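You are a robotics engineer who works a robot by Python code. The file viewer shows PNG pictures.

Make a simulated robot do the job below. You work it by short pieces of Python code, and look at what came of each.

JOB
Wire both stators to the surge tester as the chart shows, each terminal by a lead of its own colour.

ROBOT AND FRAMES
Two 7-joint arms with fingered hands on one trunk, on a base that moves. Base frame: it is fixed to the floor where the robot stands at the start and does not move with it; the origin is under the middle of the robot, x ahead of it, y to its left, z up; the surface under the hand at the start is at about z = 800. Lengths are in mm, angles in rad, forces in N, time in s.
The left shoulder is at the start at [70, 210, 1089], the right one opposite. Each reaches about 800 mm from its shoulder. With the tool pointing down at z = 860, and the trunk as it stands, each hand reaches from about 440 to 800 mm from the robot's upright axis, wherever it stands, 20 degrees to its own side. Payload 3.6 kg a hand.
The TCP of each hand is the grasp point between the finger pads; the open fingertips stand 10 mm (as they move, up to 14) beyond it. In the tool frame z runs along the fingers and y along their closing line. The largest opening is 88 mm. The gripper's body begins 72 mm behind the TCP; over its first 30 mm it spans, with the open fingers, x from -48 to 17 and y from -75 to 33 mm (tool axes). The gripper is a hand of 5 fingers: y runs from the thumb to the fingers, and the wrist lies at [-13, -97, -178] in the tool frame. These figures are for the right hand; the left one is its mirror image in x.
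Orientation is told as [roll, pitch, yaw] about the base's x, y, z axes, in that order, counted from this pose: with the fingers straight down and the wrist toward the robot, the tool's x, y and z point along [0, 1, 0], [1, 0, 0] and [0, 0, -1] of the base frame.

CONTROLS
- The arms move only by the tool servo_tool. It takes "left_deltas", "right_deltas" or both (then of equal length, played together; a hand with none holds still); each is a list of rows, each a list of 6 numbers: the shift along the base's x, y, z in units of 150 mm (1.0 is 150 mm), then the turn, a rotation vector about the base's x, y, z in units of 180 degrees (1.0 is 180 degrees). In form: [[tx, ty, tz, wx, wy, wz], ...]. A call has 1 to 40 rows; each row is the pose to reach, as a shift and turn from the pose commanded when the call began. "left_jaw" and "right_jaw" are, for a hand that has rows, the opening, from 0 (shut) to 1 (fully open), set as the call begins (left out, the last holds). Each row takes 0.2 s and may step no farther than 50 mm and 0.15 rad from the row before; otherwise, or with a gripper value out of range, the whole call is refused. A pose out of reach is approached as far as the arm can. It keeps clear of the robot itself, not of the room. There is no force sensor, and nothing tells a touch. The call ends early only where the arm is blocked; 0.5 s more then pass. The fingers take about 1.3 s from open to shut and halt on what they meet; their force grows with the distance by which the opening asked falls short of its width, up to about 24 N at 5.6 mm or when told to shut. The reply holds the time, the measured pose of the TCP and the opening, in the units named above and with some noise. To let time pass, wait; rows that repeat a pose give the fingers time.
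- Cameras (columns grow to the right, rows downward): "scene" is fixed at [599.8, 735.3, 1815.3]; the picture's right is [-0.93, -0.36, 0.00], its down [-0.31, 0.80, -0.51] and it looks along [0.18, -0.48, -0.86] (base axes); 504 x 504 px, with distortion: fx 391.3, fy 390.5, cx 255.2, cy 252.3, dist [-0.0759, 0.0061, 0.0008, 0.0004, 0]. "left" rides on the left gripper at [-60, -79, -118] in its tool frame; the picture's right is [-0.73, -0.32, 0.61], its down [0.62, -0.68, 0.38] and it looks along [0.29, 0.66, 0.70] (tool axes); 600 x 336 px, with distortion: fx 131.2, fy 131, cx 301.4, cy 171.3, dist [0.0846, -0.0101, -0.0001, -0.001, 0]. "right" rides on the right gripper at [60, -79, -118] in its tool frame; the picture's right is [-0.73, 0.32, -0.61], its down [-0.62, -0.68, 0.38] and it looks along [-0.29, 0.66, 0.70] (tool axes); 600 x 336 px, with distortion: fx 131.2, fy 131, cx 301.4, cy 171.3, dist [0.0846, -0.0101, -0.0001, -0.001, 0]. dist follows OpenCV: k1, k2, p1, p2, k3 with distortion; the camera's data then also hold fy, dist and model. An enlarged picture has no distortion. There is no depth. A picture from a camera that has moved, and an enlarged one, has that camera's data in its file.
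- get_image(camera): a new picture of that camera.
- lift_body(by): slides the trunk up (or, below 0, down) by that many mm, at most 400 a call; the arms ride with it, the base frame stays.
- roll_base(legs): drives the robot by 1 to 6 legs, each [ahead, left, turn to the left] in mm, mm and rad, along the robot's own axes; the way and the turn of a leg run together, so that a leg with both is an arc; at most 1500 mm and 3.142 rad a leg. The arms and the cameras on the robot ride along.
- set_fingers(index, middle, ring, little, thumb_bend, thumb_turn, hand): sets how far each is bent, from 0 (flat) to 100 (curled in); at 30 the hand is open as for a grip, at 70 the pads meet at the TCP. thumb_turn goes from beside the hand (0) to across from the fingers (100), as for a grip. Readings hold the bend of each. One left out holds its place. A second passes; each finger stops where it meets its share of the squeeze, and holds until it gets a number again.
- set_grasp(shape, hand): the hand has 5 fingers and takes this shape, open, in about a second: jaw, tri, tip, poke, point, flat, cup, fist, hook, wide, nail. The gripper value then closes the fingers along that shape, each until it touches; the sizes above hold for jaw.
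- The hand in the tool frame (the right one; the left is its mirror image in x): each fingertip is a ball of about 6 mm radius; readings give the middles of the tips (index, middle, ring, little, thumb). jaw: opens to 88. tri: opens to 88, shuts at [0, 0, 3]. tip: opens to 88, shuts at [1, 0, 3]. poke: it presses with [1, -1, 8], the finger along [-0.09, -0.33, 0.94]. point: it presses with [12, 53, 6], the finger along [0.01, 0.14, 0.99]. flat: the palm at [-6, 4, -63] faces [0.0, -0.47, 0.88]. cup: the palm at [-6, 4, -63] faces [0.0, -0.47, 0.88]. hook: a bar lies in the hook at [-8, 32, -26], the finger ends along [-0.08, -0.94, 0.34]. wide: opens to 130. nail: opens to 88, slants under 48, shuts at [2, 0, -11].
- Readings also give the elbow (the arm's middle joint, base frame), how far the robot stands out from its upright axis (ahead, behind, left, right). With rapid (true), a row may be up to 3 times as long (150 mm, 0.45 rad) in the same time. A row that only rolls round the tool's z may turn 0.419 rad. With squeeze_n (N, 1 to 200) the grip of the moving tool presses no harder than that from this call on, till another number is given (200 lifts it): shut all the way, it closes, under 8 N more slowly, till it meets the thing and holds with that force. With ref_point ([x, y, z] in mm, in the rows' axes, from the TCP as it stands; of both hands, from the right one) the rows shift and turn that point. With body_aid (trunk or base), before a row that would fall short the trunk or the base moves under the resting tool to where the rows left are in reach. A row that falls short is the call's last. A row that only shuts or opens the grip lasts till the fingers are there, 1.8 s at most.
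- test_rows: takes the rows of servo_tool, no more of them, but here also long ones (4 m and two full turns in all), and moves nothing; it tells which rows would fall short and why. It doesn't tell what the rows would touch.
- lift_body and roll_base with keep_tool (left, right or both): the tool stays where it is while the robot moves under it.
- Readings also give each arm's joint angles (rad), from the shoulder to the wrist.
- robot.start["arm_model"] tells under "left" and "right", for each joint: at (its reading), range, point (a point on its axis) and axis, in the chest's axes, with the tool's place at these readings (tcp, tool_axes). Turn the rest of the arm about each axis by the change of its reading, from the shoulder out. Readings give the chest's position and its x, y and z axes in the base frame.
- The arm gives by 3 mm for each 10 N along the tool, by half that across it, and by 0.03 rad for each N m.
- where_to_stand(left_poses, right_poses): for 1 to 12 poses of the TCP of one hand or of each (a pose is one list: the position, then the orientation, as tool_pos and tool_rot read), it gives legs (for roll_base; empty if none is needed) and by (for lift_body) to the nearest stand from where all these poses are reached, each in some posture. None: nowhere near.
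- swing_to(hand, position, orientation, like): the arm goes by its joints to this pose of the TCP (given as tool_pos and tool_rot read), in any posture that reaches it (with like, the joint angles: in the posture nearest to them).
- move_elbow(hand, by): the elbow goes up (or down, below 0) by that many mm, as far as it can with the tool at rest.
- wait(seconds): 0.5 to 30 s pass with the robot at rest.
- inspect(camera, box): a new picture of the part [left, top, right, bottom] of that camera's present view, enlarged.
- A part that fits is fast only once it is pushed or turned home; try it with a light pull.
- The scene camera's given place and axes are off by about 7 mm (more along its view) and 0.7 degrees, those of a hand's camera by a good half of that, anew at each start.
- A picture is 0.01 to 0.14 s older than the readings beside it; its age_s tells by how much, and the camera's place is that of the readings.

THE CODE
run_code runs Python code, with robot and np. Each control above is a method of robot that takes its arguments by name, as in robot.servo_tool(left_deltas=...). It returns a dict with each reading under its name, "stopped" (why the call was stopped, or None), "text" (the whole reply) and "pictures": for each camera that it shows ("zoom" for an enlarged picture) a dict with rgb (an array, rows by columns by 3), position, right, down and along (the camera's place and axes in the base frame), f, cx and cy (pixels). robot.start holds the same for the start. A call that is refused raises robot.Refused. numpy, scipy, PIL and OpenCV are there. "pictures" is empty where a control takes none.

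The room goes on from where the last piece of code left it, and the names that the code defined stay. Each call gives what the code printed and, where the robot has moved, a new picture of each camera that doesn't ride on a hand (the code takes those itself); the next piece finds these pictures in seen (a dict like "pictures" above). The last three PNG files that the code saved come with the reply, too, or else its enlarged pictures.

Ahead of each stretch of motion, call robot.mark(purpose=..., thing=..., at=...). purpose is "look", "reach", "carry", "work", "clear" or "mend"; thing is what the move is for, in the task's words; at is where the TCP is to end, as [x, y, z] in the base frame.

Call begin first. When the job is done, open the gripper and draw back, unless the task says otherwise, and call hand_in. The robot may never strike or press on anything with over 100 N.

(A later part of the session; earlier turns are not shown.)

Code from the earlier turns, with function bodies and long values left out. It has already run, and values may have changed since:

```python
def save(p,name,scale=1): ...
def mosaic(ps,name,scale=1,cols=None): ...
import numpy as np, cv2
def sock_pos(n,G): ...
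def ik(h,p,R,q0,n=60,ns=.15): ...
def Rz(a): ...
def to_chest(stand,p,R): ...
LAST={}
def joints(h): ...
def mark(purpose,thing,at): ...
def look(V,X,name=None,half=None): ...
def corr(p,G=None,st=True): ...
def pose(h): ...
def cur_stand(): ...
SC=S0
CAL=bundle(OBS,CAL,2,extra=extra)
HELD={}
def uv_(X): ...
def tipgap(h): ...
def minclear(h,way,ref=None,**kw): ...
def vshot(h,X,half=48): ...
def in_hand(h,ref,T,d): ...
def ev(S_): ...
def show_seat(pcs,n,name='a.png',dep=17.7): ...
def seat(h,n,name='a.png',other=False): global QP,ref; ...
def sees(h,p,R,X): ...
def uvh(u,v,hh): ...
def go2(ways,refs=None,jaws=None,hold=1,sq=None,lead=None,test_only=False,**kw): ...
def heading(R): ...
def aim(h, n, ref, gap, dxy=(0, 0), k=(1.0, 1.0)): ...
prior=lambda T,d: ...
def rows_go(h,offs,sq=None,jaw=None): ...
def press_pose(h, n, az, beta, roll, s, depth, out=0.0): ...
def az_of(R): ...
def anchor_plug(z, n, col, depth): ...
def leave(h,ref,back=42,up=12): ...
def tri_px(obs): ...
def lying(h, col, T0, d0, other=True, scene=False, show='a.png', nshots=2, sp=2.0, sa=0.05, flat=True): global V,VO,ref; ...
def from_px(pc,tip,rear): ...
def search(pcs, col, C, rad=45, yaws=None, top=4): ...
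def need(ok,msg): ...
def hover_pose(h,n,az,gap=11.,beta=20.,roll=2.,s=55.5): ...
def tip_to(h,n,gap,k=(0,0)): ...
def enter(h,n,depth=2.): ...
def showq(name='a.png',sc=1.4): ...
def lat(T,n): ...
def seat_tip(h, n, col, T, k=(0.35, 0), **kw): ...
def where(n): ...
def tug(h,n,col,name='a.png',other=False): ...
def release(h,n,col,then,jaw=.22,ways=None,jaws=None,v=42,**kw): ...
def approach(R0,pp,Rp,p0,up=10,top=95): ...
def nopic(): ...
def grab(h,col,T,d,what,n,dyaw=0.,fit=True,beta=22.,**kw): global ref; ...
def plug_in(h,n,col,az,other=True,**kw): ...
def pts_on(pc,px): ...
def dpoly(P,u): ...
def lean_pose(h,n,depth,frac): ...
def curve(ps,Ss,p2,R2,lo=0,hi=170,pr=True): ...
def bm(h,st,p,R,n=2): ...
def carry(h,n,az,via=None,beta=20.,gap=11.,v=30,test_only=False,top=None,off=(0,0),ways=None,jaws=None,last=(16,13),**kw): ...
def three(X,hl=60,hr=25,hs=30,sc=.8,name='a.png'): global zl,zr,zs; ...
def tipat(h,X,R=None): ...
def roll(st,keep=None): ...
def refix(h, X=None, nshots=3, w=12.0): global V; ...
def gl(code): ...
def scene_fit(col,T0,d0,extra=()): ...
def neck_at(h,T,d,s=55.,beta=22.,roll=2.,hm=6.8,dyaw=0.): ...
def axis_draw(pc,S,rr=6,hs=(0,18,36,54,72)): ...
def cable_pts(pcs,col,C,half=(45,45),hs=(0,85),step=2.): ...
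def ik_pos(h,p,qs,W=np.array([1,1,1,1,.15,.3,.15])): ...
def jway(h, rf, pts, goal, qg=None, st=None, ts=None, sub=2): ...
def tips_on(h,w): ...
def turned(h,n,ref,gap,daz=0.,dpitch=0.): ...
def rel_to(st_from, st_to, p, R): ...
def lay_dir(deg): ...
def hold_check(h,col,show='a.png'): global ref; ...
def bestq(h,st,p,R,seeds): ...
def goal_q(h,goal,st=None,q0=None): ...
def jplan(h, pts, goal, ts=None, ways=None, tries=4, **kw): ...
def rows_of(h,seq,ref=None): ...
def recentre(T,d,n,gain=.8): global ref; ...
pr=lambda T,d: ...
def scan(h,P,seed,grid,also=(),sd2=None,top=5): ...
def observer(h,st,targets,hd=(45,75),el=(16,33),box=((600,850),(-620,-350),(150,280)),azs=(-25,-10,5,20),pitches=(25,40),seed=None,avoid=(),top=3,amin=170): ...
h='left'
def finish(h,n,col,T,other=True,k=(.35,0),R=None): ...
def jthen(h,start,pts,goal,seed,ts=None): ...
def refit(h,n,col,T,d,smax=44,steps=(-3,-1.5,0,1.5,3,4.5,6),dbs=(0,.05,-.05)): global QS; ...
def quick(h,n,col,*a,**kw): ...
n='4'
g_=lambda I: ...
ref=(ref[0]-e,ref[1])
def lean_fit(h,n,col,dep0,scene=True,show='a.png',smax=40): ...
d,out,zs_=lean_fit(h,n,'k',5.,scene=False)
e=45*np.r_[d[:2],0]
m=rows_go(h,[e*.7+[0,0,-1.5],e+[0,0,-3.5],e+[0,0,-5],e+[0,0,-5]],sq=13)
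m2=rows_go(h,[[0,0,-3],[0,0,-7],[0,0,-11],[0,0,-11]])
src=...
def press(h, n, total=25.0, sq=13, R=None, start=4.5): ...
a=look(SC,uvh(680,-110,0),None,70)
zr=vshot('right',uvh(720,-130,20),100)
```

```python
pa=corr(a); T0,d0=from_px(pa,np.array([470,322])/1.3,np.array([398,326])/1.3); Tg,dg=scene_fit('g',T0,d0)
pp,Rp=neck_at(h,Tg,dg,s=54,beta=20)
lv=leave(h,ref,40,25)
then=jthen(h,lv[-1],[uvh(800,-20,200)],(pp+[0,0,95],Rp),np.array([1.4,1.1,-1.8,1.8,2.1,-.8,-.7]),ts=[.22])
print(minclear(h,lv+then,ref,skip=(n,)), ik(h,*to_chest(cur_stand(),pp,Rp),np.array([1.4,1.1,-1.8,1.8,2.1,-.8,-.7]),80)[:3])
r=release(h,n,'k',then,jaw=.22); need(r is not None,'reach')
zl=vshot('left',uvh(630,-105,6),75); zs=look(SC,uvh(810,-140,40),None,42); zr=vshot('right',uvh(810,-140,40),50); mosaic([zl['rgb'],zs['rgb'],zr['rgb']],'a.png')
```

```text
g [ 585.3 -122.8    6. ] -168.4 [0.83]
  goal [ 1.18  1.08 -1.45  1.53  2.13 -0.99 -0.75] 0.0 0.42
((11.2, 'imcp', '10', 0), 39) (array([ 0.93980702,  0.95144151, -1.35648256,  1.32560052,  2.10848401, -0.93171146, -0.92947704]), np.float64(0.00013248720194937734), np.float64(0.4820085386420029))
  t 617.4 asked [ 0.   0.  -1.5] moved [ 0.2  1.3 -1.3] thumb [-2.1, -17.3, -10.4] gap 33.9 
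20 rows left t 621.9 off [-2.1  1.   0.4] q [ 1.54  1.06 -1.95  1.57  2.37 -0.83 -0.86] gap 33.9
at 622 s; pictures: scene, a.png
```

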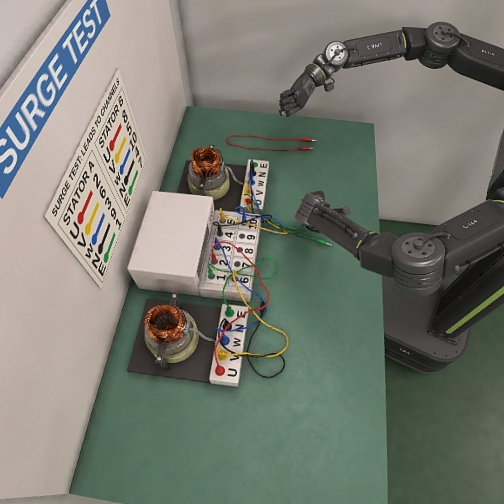

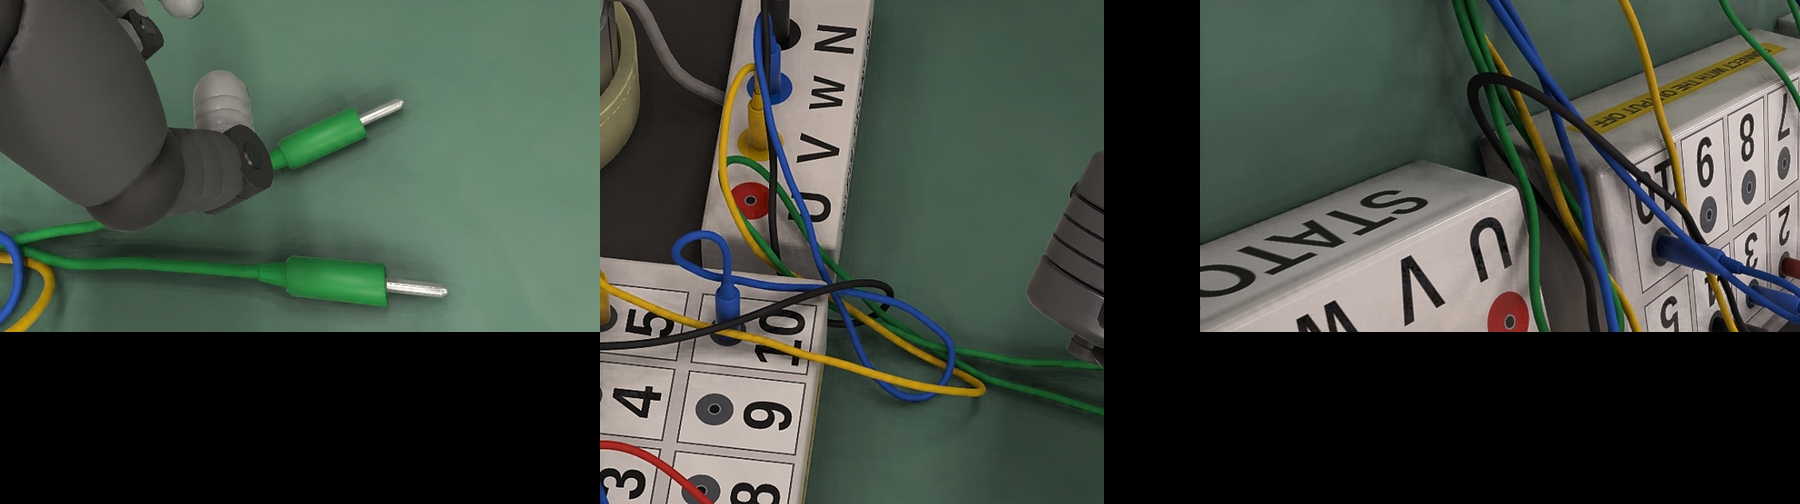

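```python
n='BE'; S=sock_pos(n,CAL)
T,d=lying(h,'g',Tg,dg,other=True,show=None); pp,Rp=neck_at(h,T,d,s=54,beta=20)
mark('reach','plug of the green lead for stator B',pp)
r=go2({h:[(pp+[0,0,11],Rp)]},{h:ref},v=22,v0=8,v1=4); need(r is not None,'reach')
T,d=lying(h,'g',T,d,other=True); print(in_hand(h,ref,T,d)[2]); need(CM['q'][0]>.42,'fit')
grab(h,'g',T,d,'green plug',n,fit=False,beta=20.)
```

```text
NO FIX for L537
  NO FIX for L537
  plug [ 585.3 -120.1    6.1] yaw -170.1 slope -0.0 moved [-0.6  2.7  0.2] q [0.84 0.  ] fix [] [0. 0. 0.]
7 rows left t 624.2 off [ 1.9 -0.7  0.9] q [ 1.33  0.95 -1.92  1.36  2.48 -0.79 -1.1 ] gap 32.6 
  plug [ 584.  -121.8    7. ] yaw -170.6 slope 0.8 moved [-0.8 -2.   0.9] q [0.82 0.  ] fix ['BE', 'BN'] [1.3 1.  0.9]
{'beta': 19.4, 'skew': -0.4, 's': 54.1, 'out': 11.3, 'y': 0.0, 'gap': 32.6}
3 rows left t 625.4 off [3.  0.9 2.7] q [ 1.3   0.93 -1.9   1.34  2.48 -0.78 -1.12] gap 33.4 
  t 626.2 asked [0. 0. 0.] moved [ 0.   0.  -0.3] thumb [-3.5, -12.0, -12.1] gap 19.7 
  t 627.6 asked [ 0  0 23] moved [-0.2 -0.6 22.1] thumb [-1.8, -10.7, -12.2] gap 15.6 
  lifted {'beta': 14.8, 'skew': -2.2, 's': 55.0, 'out': -0.5, 'y': -2.9, 'gap': 15.6} [0.81]
at 628 s; pictures: scene, a.png
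```

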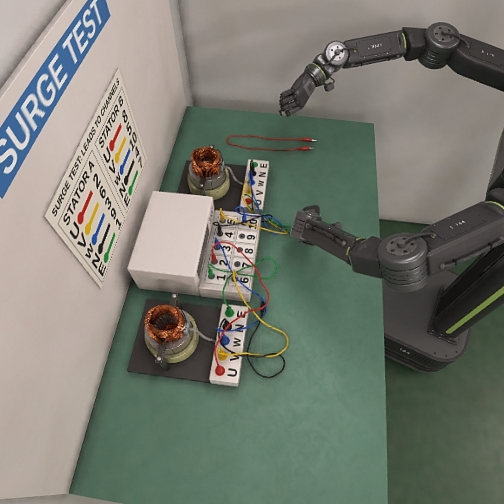

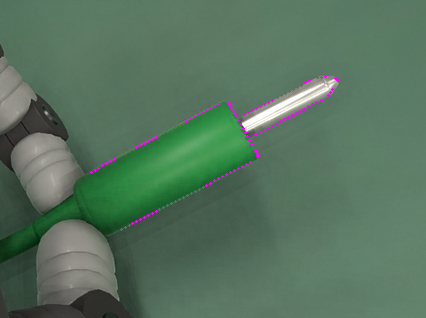

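```python
print(h,n,tipgap(h),LAST['time_s'])
p,R=ref
w=[(uvh(625,-200,50),Rz(np.radians(18))@R),(uvh(640,-335,75),Rz(np.radians(45))@R)]
pr1=uvh(800,-490,215); Rr1=hover_pose('right','BV',3,10,30)[1]; print(sees('right',pr1,Rr1,S))
r=go2({h:w,'right':[(pr1,Rr1)]},{h:ref},v=22,w=.1,v0=6,acc=8,v1=8,hold=0); need(r is not None,'reach')
hold_check(h,'g',None)
zs=look(SC,uvh(770,-170,30),None,62); zr=vshot('right',uvh(820,-200,40),70); mosaic([cv2.resize(zs['rgb'],None,fx=1.3,fy=1.3),zr['rgb']],'a.png')
```

```text
left BE 15.6 627.6
d367 hd53 el28
12 rows right hand would fall short: row 10, 11, 12 (row 10: the arm is stretched; short by 4.0 mm and 0.0 rad; no clear posture reaches the last pose from here; it does with the base 100.0 mm ahead and 0.0 to the left; it does with the tool turned by [-0.262, -0.052, -0.454] rad about the base axes; with b {'left': {'err': 0.0, 'margin': 0.42, 'end': 0.74, 'elbow_min': 1122, 'q': [1.41, 0.6, -1.83, 1.65, 0.87, -0.6, 1.29]}, 'right': {'err': 17.5, 'margin': 0.23, 'end': 0.44, 'elbow_min': 1138, 'q': [1.43, 0.22, -1.49, 0.47, -0.52, 0.89, 0.55]}}
Traceback (most recent call last):
  File "code342", line 6, in <module>
    r=go2({h:w,'right':[(pr1,Rr1)]},{h:ref},v=22,w=.1,v0=6,acc=8,v1=8,hold=0); need(r is not None,'reach')
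                                                                               ~~~~^^^^^^^^^^^^^^^^^^^^^^^
Lost: reach
at 628 s; pictures: scene
```

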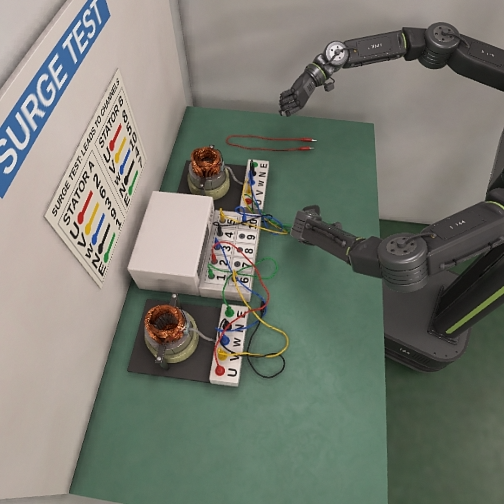

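```python
import dis
print(uv_(pose('left')[0]), uv_(pose('right')[0]), pose('left')[0], joints('left').round(2), joints('right').round(2))
print(heading(pose('left')[1]), heading(pose('right')[1]), LAST.get('text','')[:1500])
ps=robot.get_image(camera='scene')['pictures']['scene']
save(ps,'a.png',2)
zs=look(SC,uvh(760,-200,30),half=70)
save(zs,'b.png',1.8)
pl=robot.get_image(camera='left')['pictures']['left']; prr=robot.get_image(camera='right')['pictures']['right']
mosaic([pl,prr],'c.png',1.5,cols=1)
```

```text
[ 637.  -121.    19.7] [ 798.2 -331.4  275.4] [647.53424832  33.84552467 816.        ] [ 1.35  0.96 -1.9   1.4   2.44 -0.79 -1.06] [ 1.66  0.11 -1.82  0.82 -0.43  0.54  0.92]
[-0.86030225 -0.50978431  0.        ] [0.95241758 0.30479624 0.        ] time_s: 627.6
left_tool_pos: [645.8, 34.9, 816.0]
left_tool_rot: [-0.337, -0.043, -1.16]
left_gripper_width: 2.2
left_shape: nail
left_bend: [76.0, 100.0, 100.0, 100.0, 50.0, 100.0]
left_fingertips: [[-3.9, 4.9, -10.5], [7.1, -2.6, -48.0], [21.4, -5.0, -52.6], [31.8, -5.2, -58.5], [-1.8, -10.7, -12.2]]
left_joint angles: [1.346, 0.965, -1.901, 1.4, 2.442, -0.789, -1.056]
left_elbow: [442.1, 272.4, 1127.6]
right_tool_pos: [852.0, -131.6, 1071.7]
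right_tool_rot: [-1.01, -0.031, 1.859]
right_gripper_width: 18.6
right_shape: nail
right_bend: [71.0, 93.0, 95.0, 97.0, 50.0, 100.0]
right_fingertips: [[2.7, 15.4, -9.2], [-5.8, -3.2, -39.6], [-20.0, -5.7, -47.2], [-30.4, -7.4, -51.4], [1.6, -15.6, -10.5]]
right_joint angles: [1.665, 0.11, -1.817, 0.819, -0.428, 0.539, 0.92]
right_elbow: [478.6, -399.6, 1196.4]
left joints allow a turn about the tool's z of: [0.698, -0.524]
trunk travel left (down, up): [-716.0, 224.0]
robot x, y, heading: [128.2, -138.3, -0.12]
stands out: [731.0, 267.0, 517.0, 289.0]
chest position: [133.9, -139.4, 1178.1]
chest axes: [[0.9927, -0.1202, -0.0037], [0.1202, 0.9927, -0.0012], [0.0038, 0.0008, 1.0]]
at 628 s; pictures: a.png, b.png, c.png
```

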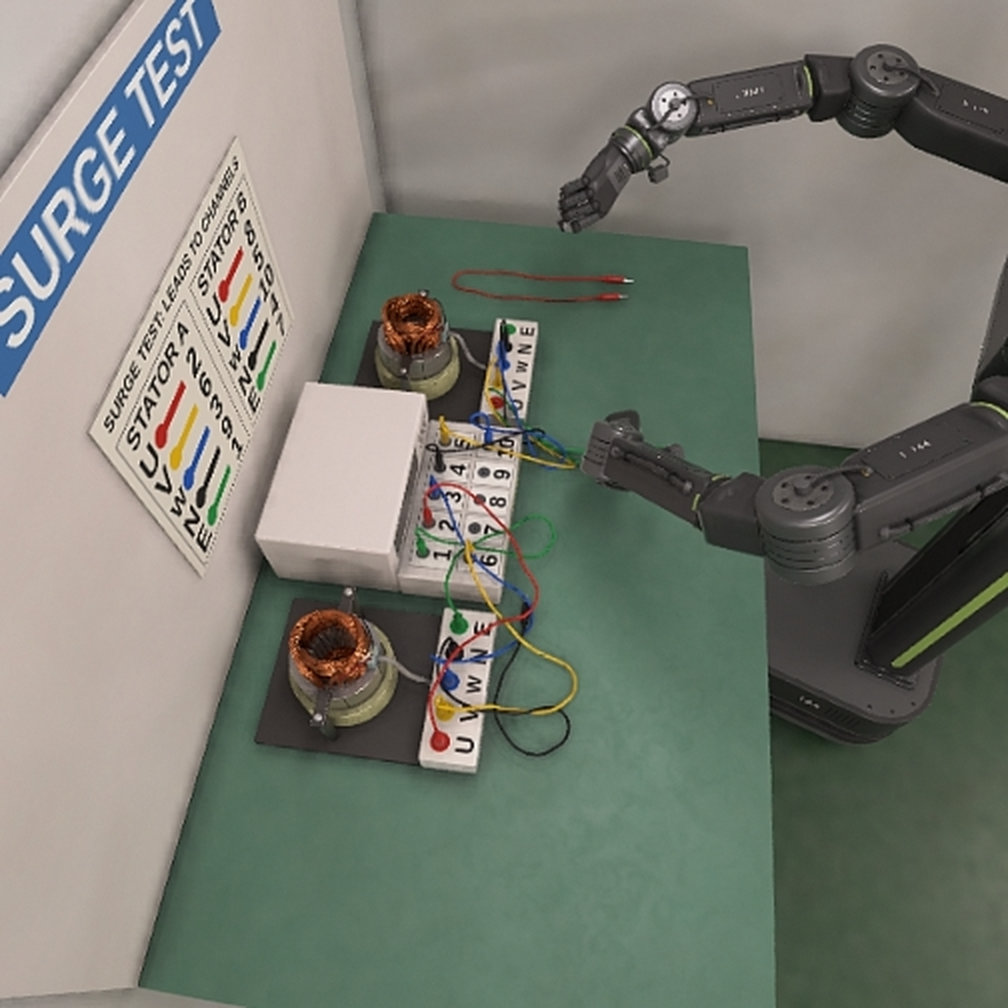

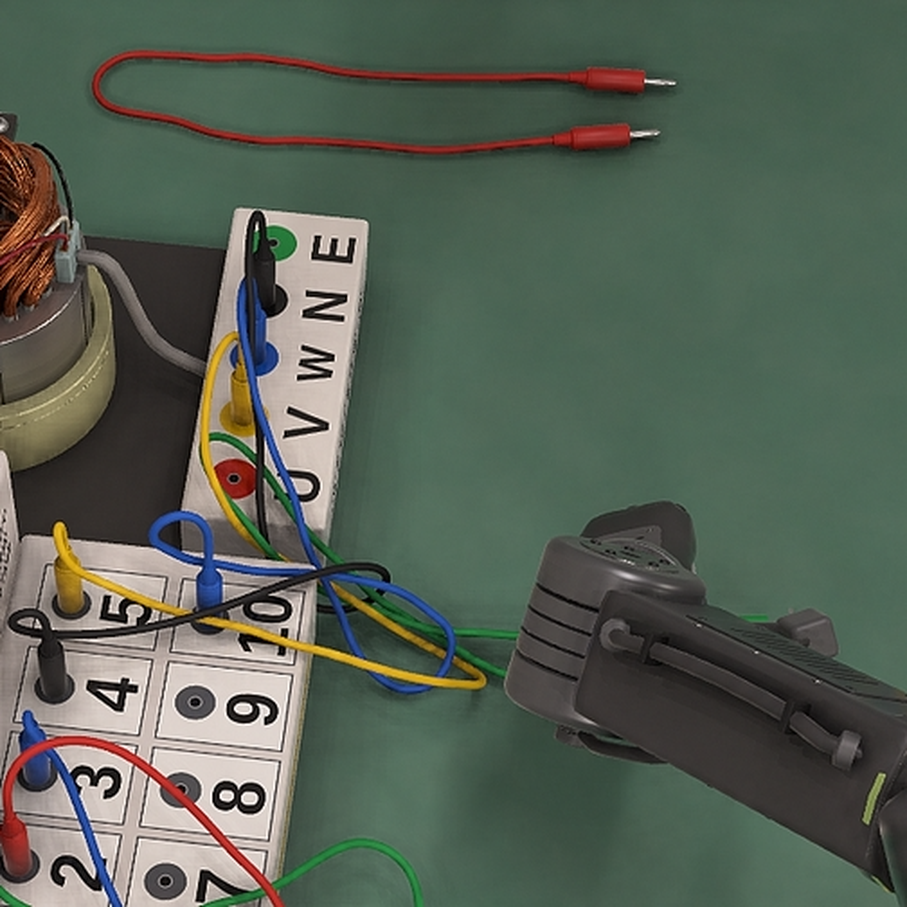

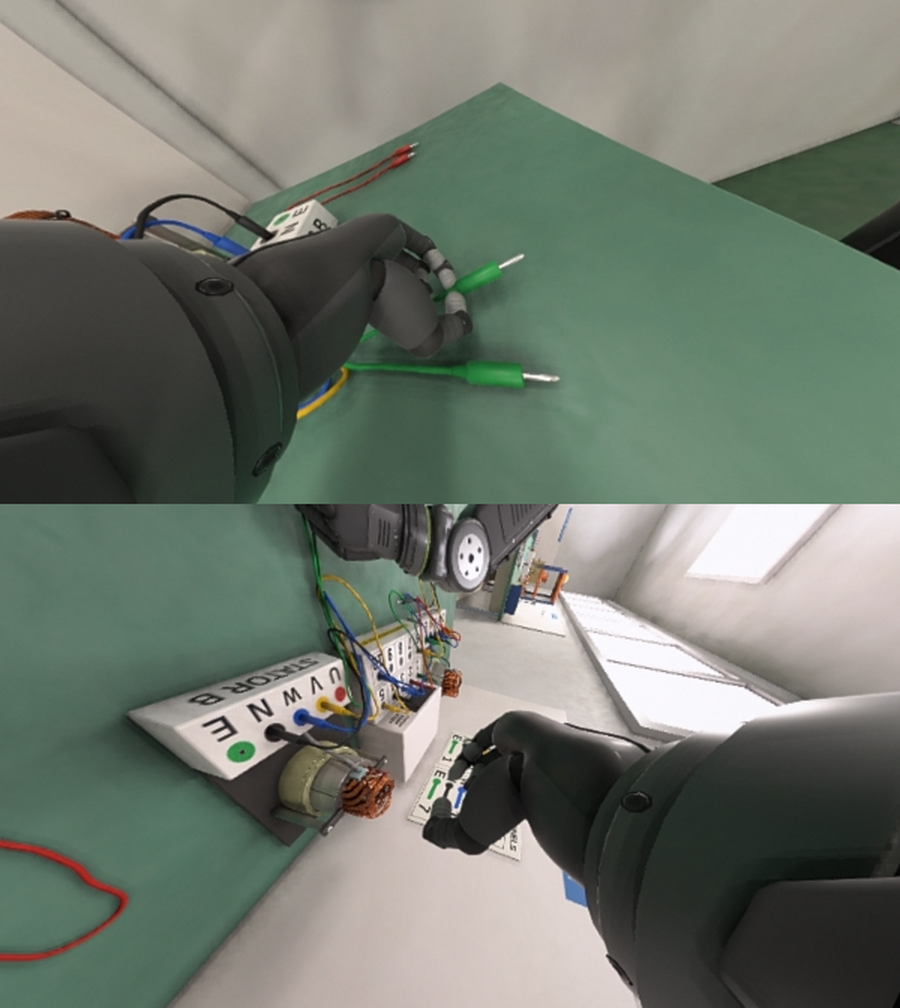

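```python
zr=vshot('right',uvh(820,-135,35),half=34)
zs=look(SC,uvh(810,-135,35),half=30)
print(zr['rgb'].shape,zs['rgb'].shape)
save(zr,'a.png',1.6); save(zs,'b.png',1.8)
```

```text
(332, 600, 3) (504, 504, 3)
at 628 s; pictures: a.png, b.png
```

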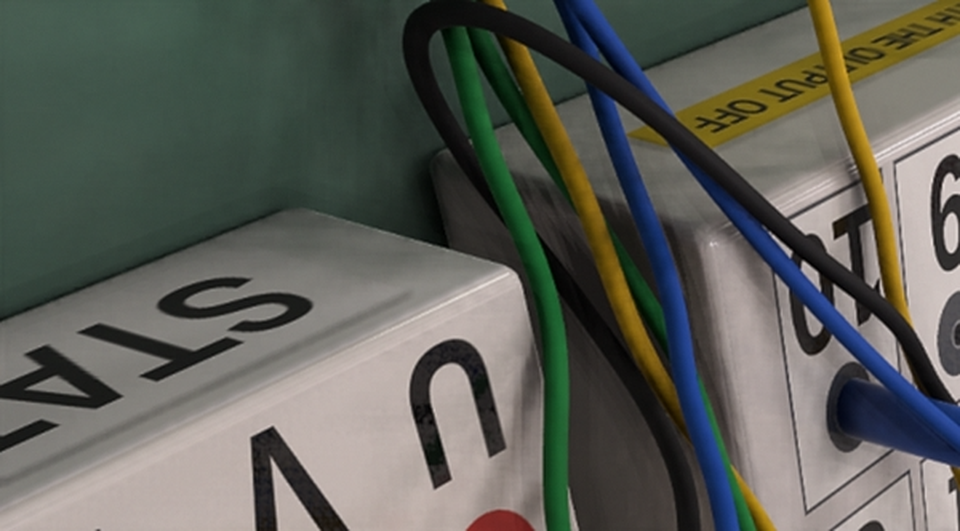

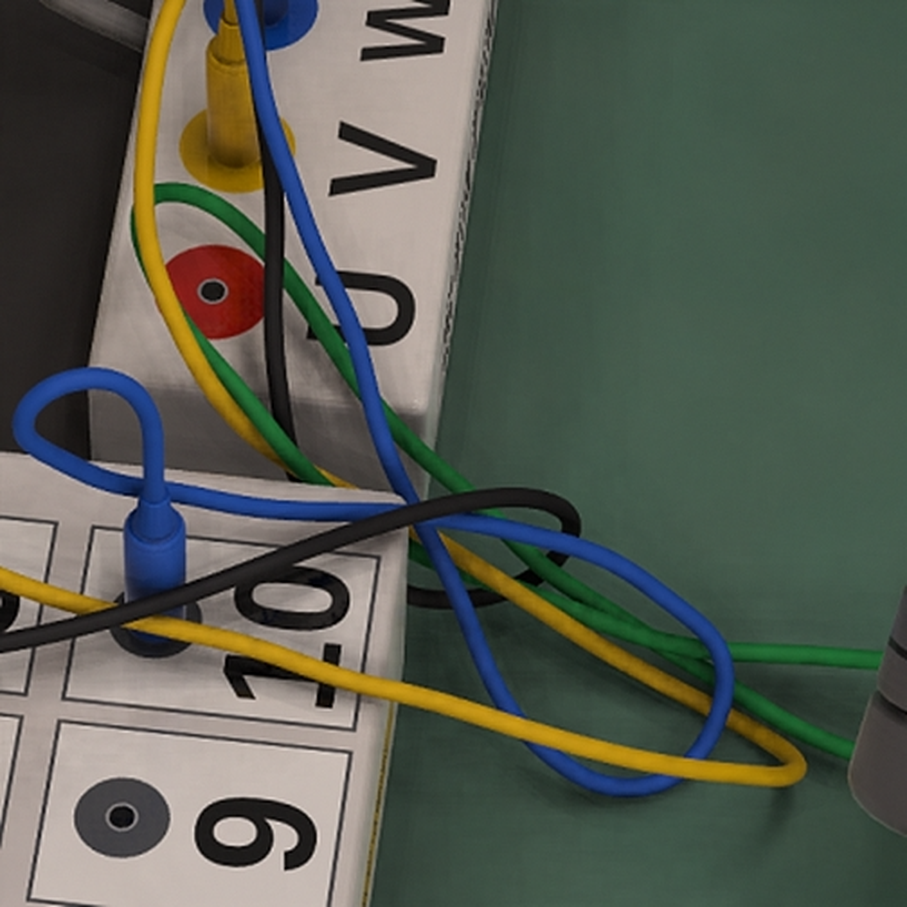

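```python
import io,contextlib
def dd(f,maxn=200):
    out=[];line=None
    for i in dis.get_instructions(f):
        if i.opname in('CACHE','RESUME','PUSH_NULL','PRECALL','POP_TOP','EXTENDED_ARG'): continue
        if i.starts_line: out.append('\n')
        a=i.argrepr
        op=i.opname
        if op.startswith('LOAD'): out.append(a.replace('NULL + ','').replace('NULL|self + ','.') if op not in('LOAD_ATTR','LOAD_METHOD') else '.'+a.replace('NULL|self + ','').replace(' + NULL|self',''))
        elif op.startswith('STORE'): out.append('=>'+a)
        elif op=='BINARY_OP' or op=='COMPARE_OP': out.append(a)
        elif op.startswith('CALL'): out.append('(%s)'%i.arg)
        elif op=='BINARY_SUBSCR': out.append('[]')
        else: out.append(op.lower()+(':'+str(i.arg) if op.startswith('BUILD') else ''))
    print(' '.join(out)[:maxn*20])
dd(observer)
dd(jplan); dd(go2); dd(finish)
```

```text
make_cell make_cell 
 build_list:0 =>out, seed pop_jump_if_not_none joints + NULL h (1) jump_forward seed =>seed, azs get_iter az be swap build_map:0 swap get_iter for_iter =>az, pitches get_iter get_iter for_iter =>be, az be build_tuple:2 hover_pose + NULL h 'BV' az 10 be (5) 1 [] map_add jump_backward end_for jump_backward end_for =>Rs =>az =>be 
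 np .arange box 0 [] 0 [] box 0 [] 1 [] 1 + 40 (3) get_iter for_iter =>u 
 np .arange box 1 [] 0 [] box 1 [] 1 [] 1 + 40 (3) get_iter for_iter =>v 
 np .arange box 2 [] 0 [] box 2 [] 1 [] 1 + 40 (3) get_iter for_iter =>hh 
 uvh + NULL u v hh (3) =>p 
 Rs .items (0) get_iter for_iter unpack_sequence =>key =>R 
 p R MOUNT h [] 0 [] @ + =>c np .array p c p R np .array SGN h [] -13 * -97 -178.0 build_list:3 (1) @ + build_list:3 (1) =>pts 
 any + NULL amin pts build_tuple:2 <code object <genexpr> at 0x7fb1e5f61bc0, file "<string>", line 10> make_function set_function_attribute avoid get_iter (0) (1) to_bool pop_jump_if_false jump_backward 
 np .array targets (1) c - =>E np .linalg .norm E 1 ('axis',) (2) =>D np .degrees np .arctan2 E V_ @ E U_ @ (2) (1) =>H np .degrees np .arcsin E None None build_slice:2 2 build_tuple:2 [] unary_negative D / (1) (1) =>L 
 H .min (0) hd 0 [] bool(<) pop_jump_if_true H .max (0) hd 1 [] bool(>) pop_jump_if_true L .min (0) el 0 [] bool(<) pop_jump_if_true L .max (0) el 1 [] bool(>) pop_jump_if_false jump_backward 
 out .append D .max (0) p R u v hh build_tuple:3 key + build_tuple:4 (1) jump_backward 
 end_for jump_backward 
 end_for jump_backward 
 end_for jump_backward 
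 end_for 
 out .sort <code object <lambda> at 0x7fb1e58f50d0, file "<string>", line 14> make_function ('key',) (1) build_list:0 =>got 
 out None 400 binary_slice get_iter for_iter unpack_sequence =>D =>p =>R =>key 
 targets get_iter X swap build_list:0 swap get_iter for_iter =>X sees + NULL h p R X (4) list_append jump_backward end_for =>s =>X 
 any + NULL <code object <genexpr> at 0x7fb1e5a56730, file "<string>", line 17> make_function s get_iter (0) (1) to_bool pop_jump_if_true clearance + NULL h p R 1 ('top',) (4) 0 [] 0 [] 40 bool(<) pop_jump_if_false jump_backward 
 ik + NULL h build_list:1 to_chest + NULL st p R (3) list_extend seed list_append 50 list_append (6) (0) unpack_sequence =>q =>e =>m =>P 
 e 1 bool(<) pop_jump_if_true jump_backward m 0.3 bool(>) pop_jump_if_true jump_backward 
 uv_ + NULL np .array st 0 [] st 1 [] st 3 [] build_list:3 (1) Rz + NULL st 2 [] (1) P 3 [] @ + (1) =>el_ print + NULL '  ' key s round + NULL m 2 (2) 'elbow' el_ .round (0) (6) got .append p R build_tuple:2 (1) 
 len + NULL got (1) top bool(>=) pop_jump_if_true jump_backward 
 got return_value 
 end_for 
 got return_value 
 swap 
 swap =>be =>az reraise 
 swap 
 swap =>X reraise

 make_cell 
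 build_list:0 =>seen_ 
 goal_q + NULL h, goal (2) get_iter for_iter =>qg 
 any + NULL qg build_tuple:1 <code object <genexpr> at 0x7fb1e5b5d200, file "<string>", line 13> make_function set_function_attribute seen_ get_iter (0) (1) to_bool pop_jump_if_false jump_backward 
 seen_ .append qg (1) jway + NULL h ref pts, goal qg ts ('qg', 'ts') (6) =>w timed + NULL ref build_list:1 w + 30 0.12 7 9 3 ('v', 'w', 'v0', 'acc', 'v1') (6) =>seq 
 len + NULL seq (1) 39 bool(>) pop_jump_if_false jump_backward 
 robot .test_rows () build_map:0 h '_deltas' + rows_of + NULL h, seq ref (3) build_map:1 dict_merge (1) 'text' [] =>t 
 t .startswith 'every' (1) to_bool pop_jump_if_false 
 sim + NULL h, seq (2) =>s print + NULL '  plan' len + NULL seq (1) 'rows, goal' qg .round 2 (1) 'margin' s 'margin' [] s 'end' [] 'clear' minclear + NULL h, w ref (3) 0 [] (9) w swap return_value 
 len + NULL seen_ (1) tries bool(>=) pop_jump_if_true jump_backward jump_forward 
 end_for 
 Lost + NULL 'no way' (1) raise_varargs

 make_cell 
 ways get_iter h swap build_map:0 swap get_iter for_iter =>h, h refs copy to_bool pop_jump_if_true build_map:0 .get h (1) copy to_bool pop_jump_if_true guess + NULL h (1) map_add jump_backward end_for =>refs =>h lead copy to_bool pop_jump_if_true build_map:0 =>lead 
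 ways .items (0) get_iter h w swap build_map:0 swap get_iter for_iter unpack_sequence =>h, w h timed + NULL refs, h [] build_list:1 w + build_tuple:1 build_map:0 kw dict_merge (1) map_add jump_backward end_for =>seqs =>h =>w max + NULL lead build_tuple:1 <code object <genexpr> at 0x7fb1e5b5cfa0, file "<string>", line 40> make_function set_function_attribute seqs .items (0) get_iter (0) (1) =>n 
 ways .items (0) get_iter h w swap build_map:0 swap get_iter for_iter unpack_sequence =>h, w h, refs h [] build_list:1 lead .get h 0 (2) * timed + NULL refs, h [] build_list:1 w + build_tuple:1 'n' n lead .get h 0 (2) - build_map:1 kw dict_merge (1) + map_add jump_backward end_for =>seqs =>h =>w max + NULL map + NULL len seqs .values (0) (2) (1) hold + =>n, seqs .items (0) get_iter h s swap build_map:0 swap get_iter for_iter unpack_sequence =>h, s h, s s -1 [] build_list:1 n len + NULL s (1) - * + map_add jump_backward end_for =>seqs =>h =>s 
 seqs .items (0) get_iter h s swap build_map:0 swap get_iter for_iter unpack_sequence =>h, s h '_deltas' + rows_of + NULL h, s refs, h [] (3) map_add jump_backward end_for =>a =>h =>s robot .test_rows () build_map:0 a dict_merge (1) 'text' [] =>t 
 test_only to_bool pop_jump_if_true t .startswith 'every' (1) to_bool pop_jump_if_true 
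 print + NULL n 'rows' t .split '\n' (1) 0 [] None 300 binary_slice seqs .items (0) get_iter h s k v swap build_map:0 swap get_iter for_iter unpack_sequence =>h, s h sim + NULL h, s (2) .items (0) get_iter k v swap build_map:0 swap get_iter for_iter unpack_sequence =>k =>v k np .round v 2 (2) .tolist (0) map_add jump_backward end_for swap =>v =>k map_add jump_backward end_for swap =>v =>k =>s =>h (4) return_const 
 jaws copy to_bool pop_jump_if_true build_map:0 .items (0) get_iter for_iter unpack_sequence =>h =>j float + NULL j (1) a, h '_jaw' + => jump_backward end_for 
 sq to_bool pop_jump_if_false sq, a 'squeeze_n' => 
 upd + NULL robot .servo_tool () build_map:0 a dict_merge (1) (1) =>r 
 seqs .items (0) get_iter for_iter unpack_sequence =>h, s print + NULL n 'rows' h 't' LAST 'time_s' [] 'off' guess + NULL h (1) 0 [] s -1 [] 0 [] - .round 1 (1) 'q' joints + NULL h (1) .round 2 (1) 'gap' round + NULL tipgap + NULL h (1) 1 (2) LAST 'stopped' [] copy to_bool pop_jump_if_true '' (12) jump_backward end_for 
 r return_value 
 swap 
 swap =>h reraise 
 swap 
 swap =>w =>h reraise 
 swap 
 swap =>w =>h reraise 
 swap 
 swap =>s =>h reraise 
 swap 
 swap =>s =>h reraise 
 swap 
 swap =>v =>k reraise 
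 swap 
 swap =>v =>k =>s =>h reraise

 seat_tip + NULL h, n col, T k, other ('other',) (6) unpack_sequence =>T, d =>q sock_pos + NULL n CAL (2) =>S, S 2 [] T 2 [] - =>dep np .linalg .norm T, S 2 [] 1 - T 2 [] - d 2 [] / d * + S - None 2 binary_slice (1) =>e np .degrees np .arccos d 2 [] unary_negative (1) (1) =>lean 
 q 0 [] 0.4 bool(>) pop_jump_if_false dep 1.2 bool(<) pop_jump_if_false e 1.6 bool(<) pop_jump_if_false lean 6 bool(>) pop_jump_if_false 
 go2 + NULL h aim + NULL h, n ref -2.8 (0, 0) ('k',) (5) build_list:1 build_map:1 h ref build_map:1 2.5 2 1.5 0 ('v', 'v0', 'v1', 'blend') (6) quick + NULL h, n col 1 44 other ('wide', 'smax', 'other') (6) unpack_sequence =>T, d =>q showq + NULL (0) S 2 [] T 2 [] - =>dep np .linalg .norm T, S 2 [] 1 - T 2 [] - d 2 [] / d * + S - None 2 binary_slice (1) =>e 
 need + NULL q 0 [] 0.4 > copy to_bool pop_jump_if_false e 1.1 < copy to_bool pop_jump_if_false dep, lean 6 bool(>) pop_jump_if_false 1.0 jump_forward 0.2 > copy to_bool pop_jump_if_true e 2 < copy to_bool pop_jump_if_false dep 2.6 > 'tip not in' (2) recentre + NULL T, d n (3) 
 press + NULL h, n 26 13 max + NULL 4.5 dep 1.5 + (2) R ('sq', 'start', 'R') (6) seat + NULL h, n other ('other',) (3) =>D mosaic + NULL show_seat + NULL QP n None (3) 'a.png' 0.7 (3) D return_value
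at 628 s; pictures: none, as the robot has not moved
```

```python
S=sock_pos('BE',CAL); print(uv_(S))
st=cur_stand(); print(st)
ph,Rh=hover_pose('left','BE',11,13,19)
print(uv_(ph), [ (round(x[1],2) if np.ndim(x[1])==0 else None) for x in []])
avoid=[ph,ph+Rh@np.array([13,-97,-178.]),ph+Rh@np.array([0,40,-60.])]
got=observer('right',st,[S+[0,0,10]],hd=(50,100),el=(14,38),box=((700,860),(-620,-440),(120,260)),avoid=avoid,amin=130,top=6)
print(goal_q('left',(ph,Rh))[:3])
```

```text
[ 864.6 -316.3   45.8]
(np.float64(135.99378520729087), np.float64(-141.50684800187426), np.float64(-0.11844077602783024), np.float64(1178.1))
[ 875.3 -315.6  113.3] []
   (np.int64(820), np.int64(-540), np.int64(160), -25, 25) ['d325 hd50 el17'] 0.5 elbow [ 353. -528.  306.]
   (np.int64(820), np.int64(-500), np.int64(200), -10, 25) ['d333 hd52 el24'] 0.35 elbow [ 366. -511.  329.]
   (np.int64(820), np.int64(-540), np.int64(200), -25, 25) ['d339 hd50 el24'] 0.63 elbow [ 349. -547.  336.]
   (np.int64(820), np.int64(-500), np.int64(240), -10, 25) ['d352 hd52 el30'] 0.49 elbow [ 361. -530.  351.]
   (np.int64(820), np.int64(-540), np.int64(240), -25, 25) ['d358 hd50 el30'] 0.7 elbow [ 347. -556.  366.]
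   (np.int64(820), np.int64(-580), np.int64(200), -25, 25) ['d369 hd55 el22'] 0.38 elbow [ 357. -530.  329.]
[array([ 1.23147845,  0.30643248, -1.65055117,  0.90991172, -0.26570307, -0.50008736,  0.49694032]), array([ 1.14235389,  0.30450058, -1.44403965,  0.90994654, -0.28078192, -0.47582928,  0.31312072]), array([ 1.09238193,  0.29558134, -1.32675597,  0.90996019, -0.28515445, -0.46152535,  0.20451632])]
at 628 s; pictures: none, as the robot has not moved
```

```python
p,R=ref
po,Ro=got[2]
w=[(uvh(625,-200,50),Rz(np.radians(18))@R),(uvh(640,-335,75),Rz(np.radians(45))@R)]
print(minclear('left',w,ref)[0])
mark('carry','green lead plug to stator B terminal E',where('BE'))
r=go2({'left':w,'right':[(po,Ro)]},{'left':ref},v=26,w=.11,v0=7,acc=7,v1=5)
if r:
    ref=w[-1]
    hold_check('left','g',show='a.png')
    save(look(SC,uvh(740,-220,40),half=62),'b.png',1.7)
    zr=vshot('right',uvh(780,-220,40),half=90); save(zr,'c.png',1.6)
```

```text
(112.0, 'lmcp', 'panel', 0)
Traceback (most recent call last):
  File "code349", line 6, in <module>
    mark('carry','green lead plug to stator B terminal E',where('BE'))
    ~~~~^^^^^^^^^^^^^^^^^^^^^^^^^^^^^^^^^^^^^^^^^^^^^^^^^^^^^^^^^^^^^^
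TypeError: type str doesn't define __round__ method
at 628 s; pictures: none, as the robot has not moved
```

```python
dd(mark);dd(where);dd(release);dd(tug);dd(grab)
mark('carry','green lead plug to '+where('BE'),ph)
r=go2({'left':w,'right':[(po,Ro)]},{'left':ref},v=26,w=.11,v0=7,acc=7,v1=5)
if r:
    ref=w[-1]
    hold_check('left','g',show='a.png')
    save(look(SC,uvh(740,-220,40),half=62),'b.png',1.7)
    zr=vshot('right',uvh(780,-220,40),half=90); save(zr,'c.png',1.6)
```

```text
robot .mark purpose, thing at get_iter x swap build_list:0 swap get_iter for_iter =>x float + NULL round + NULL x (1) (1) list_append jump_backward end_for swap =>x ('purpose', 'thing', 'at') (3) return_const 
 swap 
 swap =>x reraise
n 0 [] .isdigit (0) to_bool pop_jump_if_false 'channel ' n + return_value 'stator ' n 0 [] convert_value format_simple ' terminal ' n 1 [] convert_value format_simple build_string:4 return_value

 ref unpack_sequence =>p0, R0 mark + NULL 'clear' CN col [] convert_value format_simple ' plug in ' where + NULL n (1) convert_value format_simple build_string:3 leave + NULL h ref (2) -1 [] 0 [] (3) rows_go + NULL h build_list:0 (0, 0, -1.5) list_extend build_list:1 jaw ('jaw',) (3) HELD .pop h None (2) 
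 h leave + NULL h ref (2) then + build_map:1 =>w, w .update ways copy to_bool pop_jump_if_true build_map:0 (1) minclear + NULL h, w h [] ref n build_tuple:1 ('skip',) (4) =>c 
 c 0 [] 0 [] 2 bool(<) pop_jump_if_false print + NULL '  tight' c (2) 
 go2 + NULL w, h p0 build_list:0 (0, 0, 1.5) list_extend - R0 build_tuple:2 build_map:1 build_tuple:2 jaws, v 0.13 6 4 ('jaws', 'v', 'w', 'v0', 'v1') build_const_key_map:5 kw dict_merge (1) return_value

 mark + NULL 'work' 'light pull on the ' CN col [] convert_value format_simple ' plug in ' where + NULL n (1) convert_value format_simple build_string:4 ref 0 [] build_list:0 (0, 0, 3) list_extend + (3) CM 'short' [] 3.0 + =>u 
 rows_go + NULL h 0 0 u 0.5 * build_list:3 0 0 u 0.9 * build_list:3 0 0 u build_list:3 build_list:3 10 ('sq',) (3) seat + NULL h, n name, other (4) =>D, col FILLED n => D return_value

 make_cell make_cell make_cell make_cell make_cell 
 fit to_bool pop_jump_if_false lying + NULL h, col T, d build_tuple:4 build_map:0 kw dict_merge (1) unpack_sequence =>T, d need + NULL CM 'q' [] 0 [] 0.42 > 'plug fit' (2) 
 neck_at + NULL h, T d 54 dyaw, beta ('s', 'dyaw', 'beta') (6) unpack_sequence =>pp, Rp pp ref 0 [] - =>e need + NULL np .linalg .norm e None 2 binary_slice (1) 14 < copy to_bool pop_jump_if_false e 2 [] unary_negative 25 < 'too far to go %s' e .round 1 (1) % (2) 
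 np .linalg .norm e None 2 binary_slice (1) 3 bool(>) pop_jump_if_false pp 0 0 min + NULL 5 e 2 [] unary_negative (2) build_list:3 + Rp build_tuple:2 build_list:1 jump_forward build_list:0 pp, Rp build_tuple:2 build_list:1 + =>w 
 go2 + NULL h, w build_map:1 h ref build_map:1 5.5 0.08 4 2 3 ('v', 'w', 'v0', 'v1', 'blend') (7) rows_go + NULL h build_list:0 (0, 0, 0.0) list_extend build_list:1 6 0 ('sq', 'jaw') (4) 
 mark + NULL 'carry' what convert_value format_simple ', to ' where + NULL n (1) convert_value format_simple build_string:3 sock_pos + NULL n CAL (2) build_list:0 (0, 0, 38) list_extend + (3) rows_go + NULL h build_list:0 (0, 0, 7) list_extend build_list:0 (0, 0, 15) list_extend build_list:0 (0, 0, 23) list_extend build_list:3 11 ('sq',) (3) =>e need + NULL tipgap + NULL h (1) 9.8 > 'empty' (2) 
 heldb + NULL h, beta 2 - 55.5 1.0 (4) HELD h => vshot + NULL h, T 32 d * - e + 52 (3) =>z corr + NULL z (1) =>pc tool_at + NULL z 'station' [] (1) =>ref ref unpack_sequence =>p =>R HELD h [] unpack_sequence =>Tt =>dt p R Tt @ + R dt @ swap =>T0 =>d0 T0 55.5 d0 * - =>P0 R None None build_slice:2 1 build_tuple:2 [] =>yv np .cross yv d0 (2) =>o0 LAST h '_fingertips' + [] =>tp p R pcen + NULL h (1) 0 tp 0 [] 1 [] tp 4 [] 1 [] + 2 / 0 build_list:3 + @ + =>C 
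 C T0 d0 o0 yv build_tuple:5 <code object prior at 0x7fb1e5fdaa70, file "<string>", line 89> make_function set_function_attribute =>prior 
 mfit + NULL pc build_list:1 (0, 0.1, -0.1, 0.25) get_iter db sk ds dd swap build_list:0 swap get_iter for_iter =>db (0, 0.1, -0.1) get_iter get_iter for_iter =>sk (0, 4) get_iter get_iter for_iter =>ds unit + NULL d0 db o0 * + sk yv * + (1) =>dd P0 55.5 ds + dd * + dd build_tuple:2 list_append jump_backward end_for jump_backward end_for jump_backward end_for swap =>dd =>ds =>sk =>db prior col 0 46 (6) unpack_sequence =>T, d =>q =>sd in_hand + NULL h ref T, d (4) unpack_sequence =>Tt =>dt =>info Tt dt build_tuple:2 HELD h => 
 print + NULL '  lifted' info np .round q 2 (2) (3) mosaic + NULL drawc + NULL pc, T d 0 46 1 90 ('scale', 'pad') (7) build_list:1 'a.png' (2) need + NULL q 0 [] 0.42 > copy to_bool pop_jump_if_false 51 info 's' [] swap copy < copy to_bool pop_jump_if_false 59.5 < jump_forward swap 'hold' (2) return_const 
 swap 
 swap =>dd =>ds =>sk =>db reraise
13 rows left t 632.1 off [ 0.9  0.6 -3.7] q [ 0.99  0.58 -1.25  1.65  0.79 -0.88  0.95] gap 14.7 
13 rows right t 632.1 off [ 1.5 -0.9  0.1] q [ 1.45  0.29 -1.72  0.7  -0.46  0.23  0.77] gap 31.0 
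  hold {'beta': 12.7, 'skew': -9.0, 's': 55.0, 'out': 1.1, 'y': -3.0, 'gap': 14.7} [0.82]
at 632 s; pictures: scene, a.png, b.png, c.png
```

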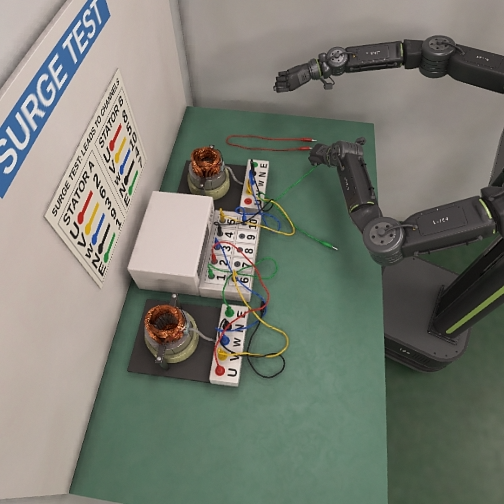

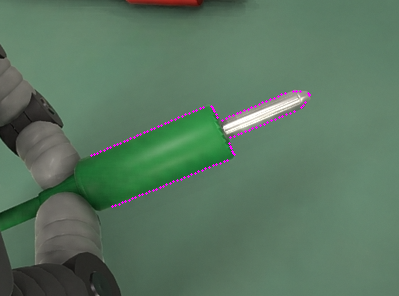

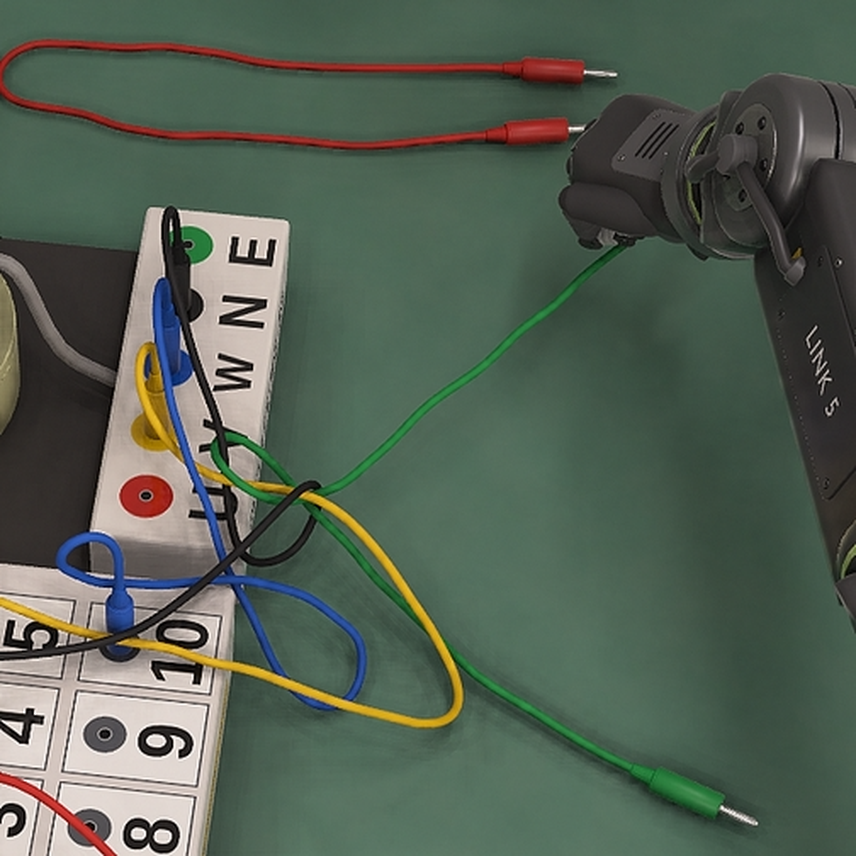

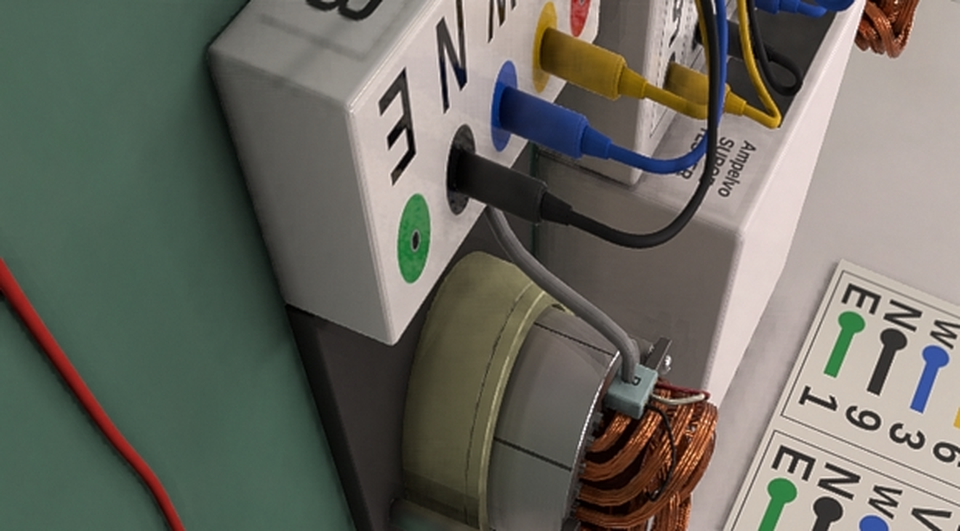

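```python
dd(tips_on);dd(jway);dd(aim);dd(tip_to);dd(seat_tip);dd(press)
ph,Rh=hover_pose(h,n,11,13,19)
w=jplan(h,[uvh(720,-345,130),uvh(820,-330,135)],(ph,Rh),ts=[.45,.85])
print(tips_on(h,w))
```

```text
w get_iter p R swap build_list:0 swap get_iter for_iter unpack_sequence =>p, R uv_ + NULL p, R HELD h [] 0 [] @ + (1) .round (0) .tolist (0) list_append jump_backward end_for swap =>R =>p return_value 
 swap 
 swap =>R =>p reraise

 st copy to_bool pop_jump_if_true cur_stand + NULL (0) =>st joints + NULL h (1) =>q0 
 qg pop_jump_if_not_none 
 build_list:0 =>c 
 np .r_ q0 None 4 binary_slice 0 -0.3 0.5 build_tuple:4 [] np .r_ q0 None 4 binary_slice 0 0.3 0.5 build_tuple:4 [] q0 build_tuple:3 get_iter for_iter =>seed 
 ik + NULL h build_list:1 to_chest + NULL st build_list:1 goal list_extend (6) (0) list_extend seed list_append 80 list_append (6) (0) unpack_sequence =>q, e =>m, _ 
 e 1 bool(<) pop_jump_if_true jump_backward c .append np .abs q, q0 - (1) .max (0) 0.3 * m - q build_tuple:2 (1) jump_backward 
 end_for 
 min + NULL c <code object <lambda> at 0x7fb1e58f4d50, file "<string>", line 15> make_function ('key',) (2) 1 [] =>qg 
 np .array rf 0 [] build_list:1 list + NULL pts (1) + goal 0 [] build_list:1 + (1) =>P np .r_ 0 np .cumsum np .linalg .norm np .diff P 0 ('axis',) (2) 1 ('axis',) (2) (1) build_tuple:2 [] =>L ts pop_jump_if_not_none L L -1 [] / jump_forward np .r_ 0 ts 1 build_tuple:3 [] =>ts build_list:0 =>out Rz + NULL st 2 [] (1) =>Q 
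 range + NULL len + NULL P (1) 1 - (1) get_iter for_iter =>i 
 range + NULL 1 sub 1 + (2) get_iter for_iter =>k 
 i len + NULL P (1) 2 - bool(==) pop_jump_if_false k sub bool(==) pop_jump_if_false jump_backward 
 P i [] P i 1 + [] P i [] - k * sub / + =>p ts i [] ts i 1 + [] ts i [] - k * sub / + =>t ik_pos + NULL h to_chest + NULL st p np .eye 3 (1) (3) 0 [] q0, qg q0 - t * + (3) unpack_sequence =>q =>R out .append p Q R @ build_tuple:2 (1) jump_backward 
 end_for jump_backward 
 end_for 
 qg CM 'qg' => out goal build_list:1 + return_value

 ref unpack_sequence =>p, R HELD h [] unpack_sequence =>Tt, dt R, dt @ =>d np .cross d UP unary_negative (2) =>w, w np .arcsin min + NULL 1 np .linalg .norm w (1) (2) (1) np .linalg .norm w (1) 1e-12 + / *= =>w heading + NULL R (1) =>f, w f @ f * =>wf Rot .from_rotvec k 0 [] w, wf - * k 1 [] wf * + (1) .as_matrix (0) R @ =>R2 
 sock_pos + NULL n CAL (2) dxy 0 [] dxy 1 [] gap build_list:3 + R2, Tt @ - R2 build_tuple:2 return_value

 aim + NULL h, n ref gap, k ('k',) (5) =>a go2 + NULL h, a build_list:1 build_map:1 h ref build_map:1 6 0.08 4 2 ('v', 'w', 'v0', 'v1') (6) return_const

 tip_to + NULL h, n 2.2 k (4) quick + NULL h, n col build_tuple:3 1 44 ('wide', 'smax') build_const_key_map:2 kw dict_merge (1) unpack_sequence =>T, d =>q need + NULL q 0 [] 0.4 > copy to_bool pop_jump_if_false len + NULL q (1) 2 < copy to_bool pop_jump_if_true q 1 [] 0.15 > 'fit' (2) 
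 lat + NULL T, n (2) 3 bool(>) pop_jump_if_false tip_to + NULL h, n 1.8 (3) quick + NULL h, n col build_tuple:3 1 44 ('wide', 'smax') build_const_key_map:2 kw dict_merge (1) unpack_sequence =>T, d =>q need + NULL q 0 [] 0.4 > copy to_bool pop_jump_if_false lat + NULL T, n (2) 3 < 'fit' (2) 
 mark + NULL 'work' 'black' 'red' 'yellow' 'blue' 'green' ('k', 'r', 'y', 'b', 'g') build_const_key_map:5 col [] ' plug into ' + where + NULL n (1) + ref 0 [] build_list:0 (0, 0, 22) list_extend - (3) 
 enter + NULL h, n (2) quick + NULL h, n col build_tuple:3 1 44 ('wide', 'smax') build_const_key_map:2 kw dict_merge (1) unpack_sequence =>T, d =>q showq + NULL (0) T, d q build_tuple:3 return_value

 ref unpack_sequence =>p, R0 R pop_jump_if_not_none R0 jump_forward R =>R HELD h [] unpack_sequence =>Tt, dt Tt pcen + NULL h (1) - dt @ =>s, Tt s, dt * - =>P sock_pos + NULL n CAL (2) 0 0 s, start - build_list:3 + R, P @ - =>a pose + NULL h (1) 0 [] 2 [] =>z0 max + NULL 12.0 start 1 + (2) =>mid min + NULL total 25.0 (2) =>total 
 go2 + NULL h, a R build_tuple:2 a 0 0 mid, start - build_list:3 - R build_tuple:2 build_list:2 build_map:1 h ref build_map:1 sq 4.0 0.06 2.2 3.0 1.2 0 0 ('sq', 'v', 'w', 'v0', 'v1', 'acc', 'blend', 'hold') (10) pose + NULL h (1) 0 [] 2 [] z0, a 2 [] + mid, start - - p 2 [] - - =>sh, sh CM 'short' => 
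 need + NULL sh 4.2 < 'stalled %.1f short' sh % (2) total, mid - =>k 
 rows_go + NULL h 0 0 k unary_negative 0.3 * build_list:3 0 0 k unary_negative 0.65 * build_list:3 0 0 k unary_negative build_list:3 0 0 k unary_negative build_list:3 build_list:4 (2) =>m sh k + m 2 [] + CM 'short' => print + NULL '  short' round + NULL sh 1 (2) round + NULL CM 'short' [] 1 (2) (3) return_const
  plan 19 rows, goal [ 1.07  0.28 -1.27  0.89 -0.29 -0.44  0.16] margin 0.56 0.7 clear (20.4, 'tip_', 'BN', 30)
[[632.0, -370.0, 99.0], [674.0, -367.0, 107.0], [732.0, -353.0, 94.0], [794.0, -335.0, 85.0], [826.0, -323.0, 72.0], [857.0, -309.0, 60.0]]
at 632 s; pictures: scene
```

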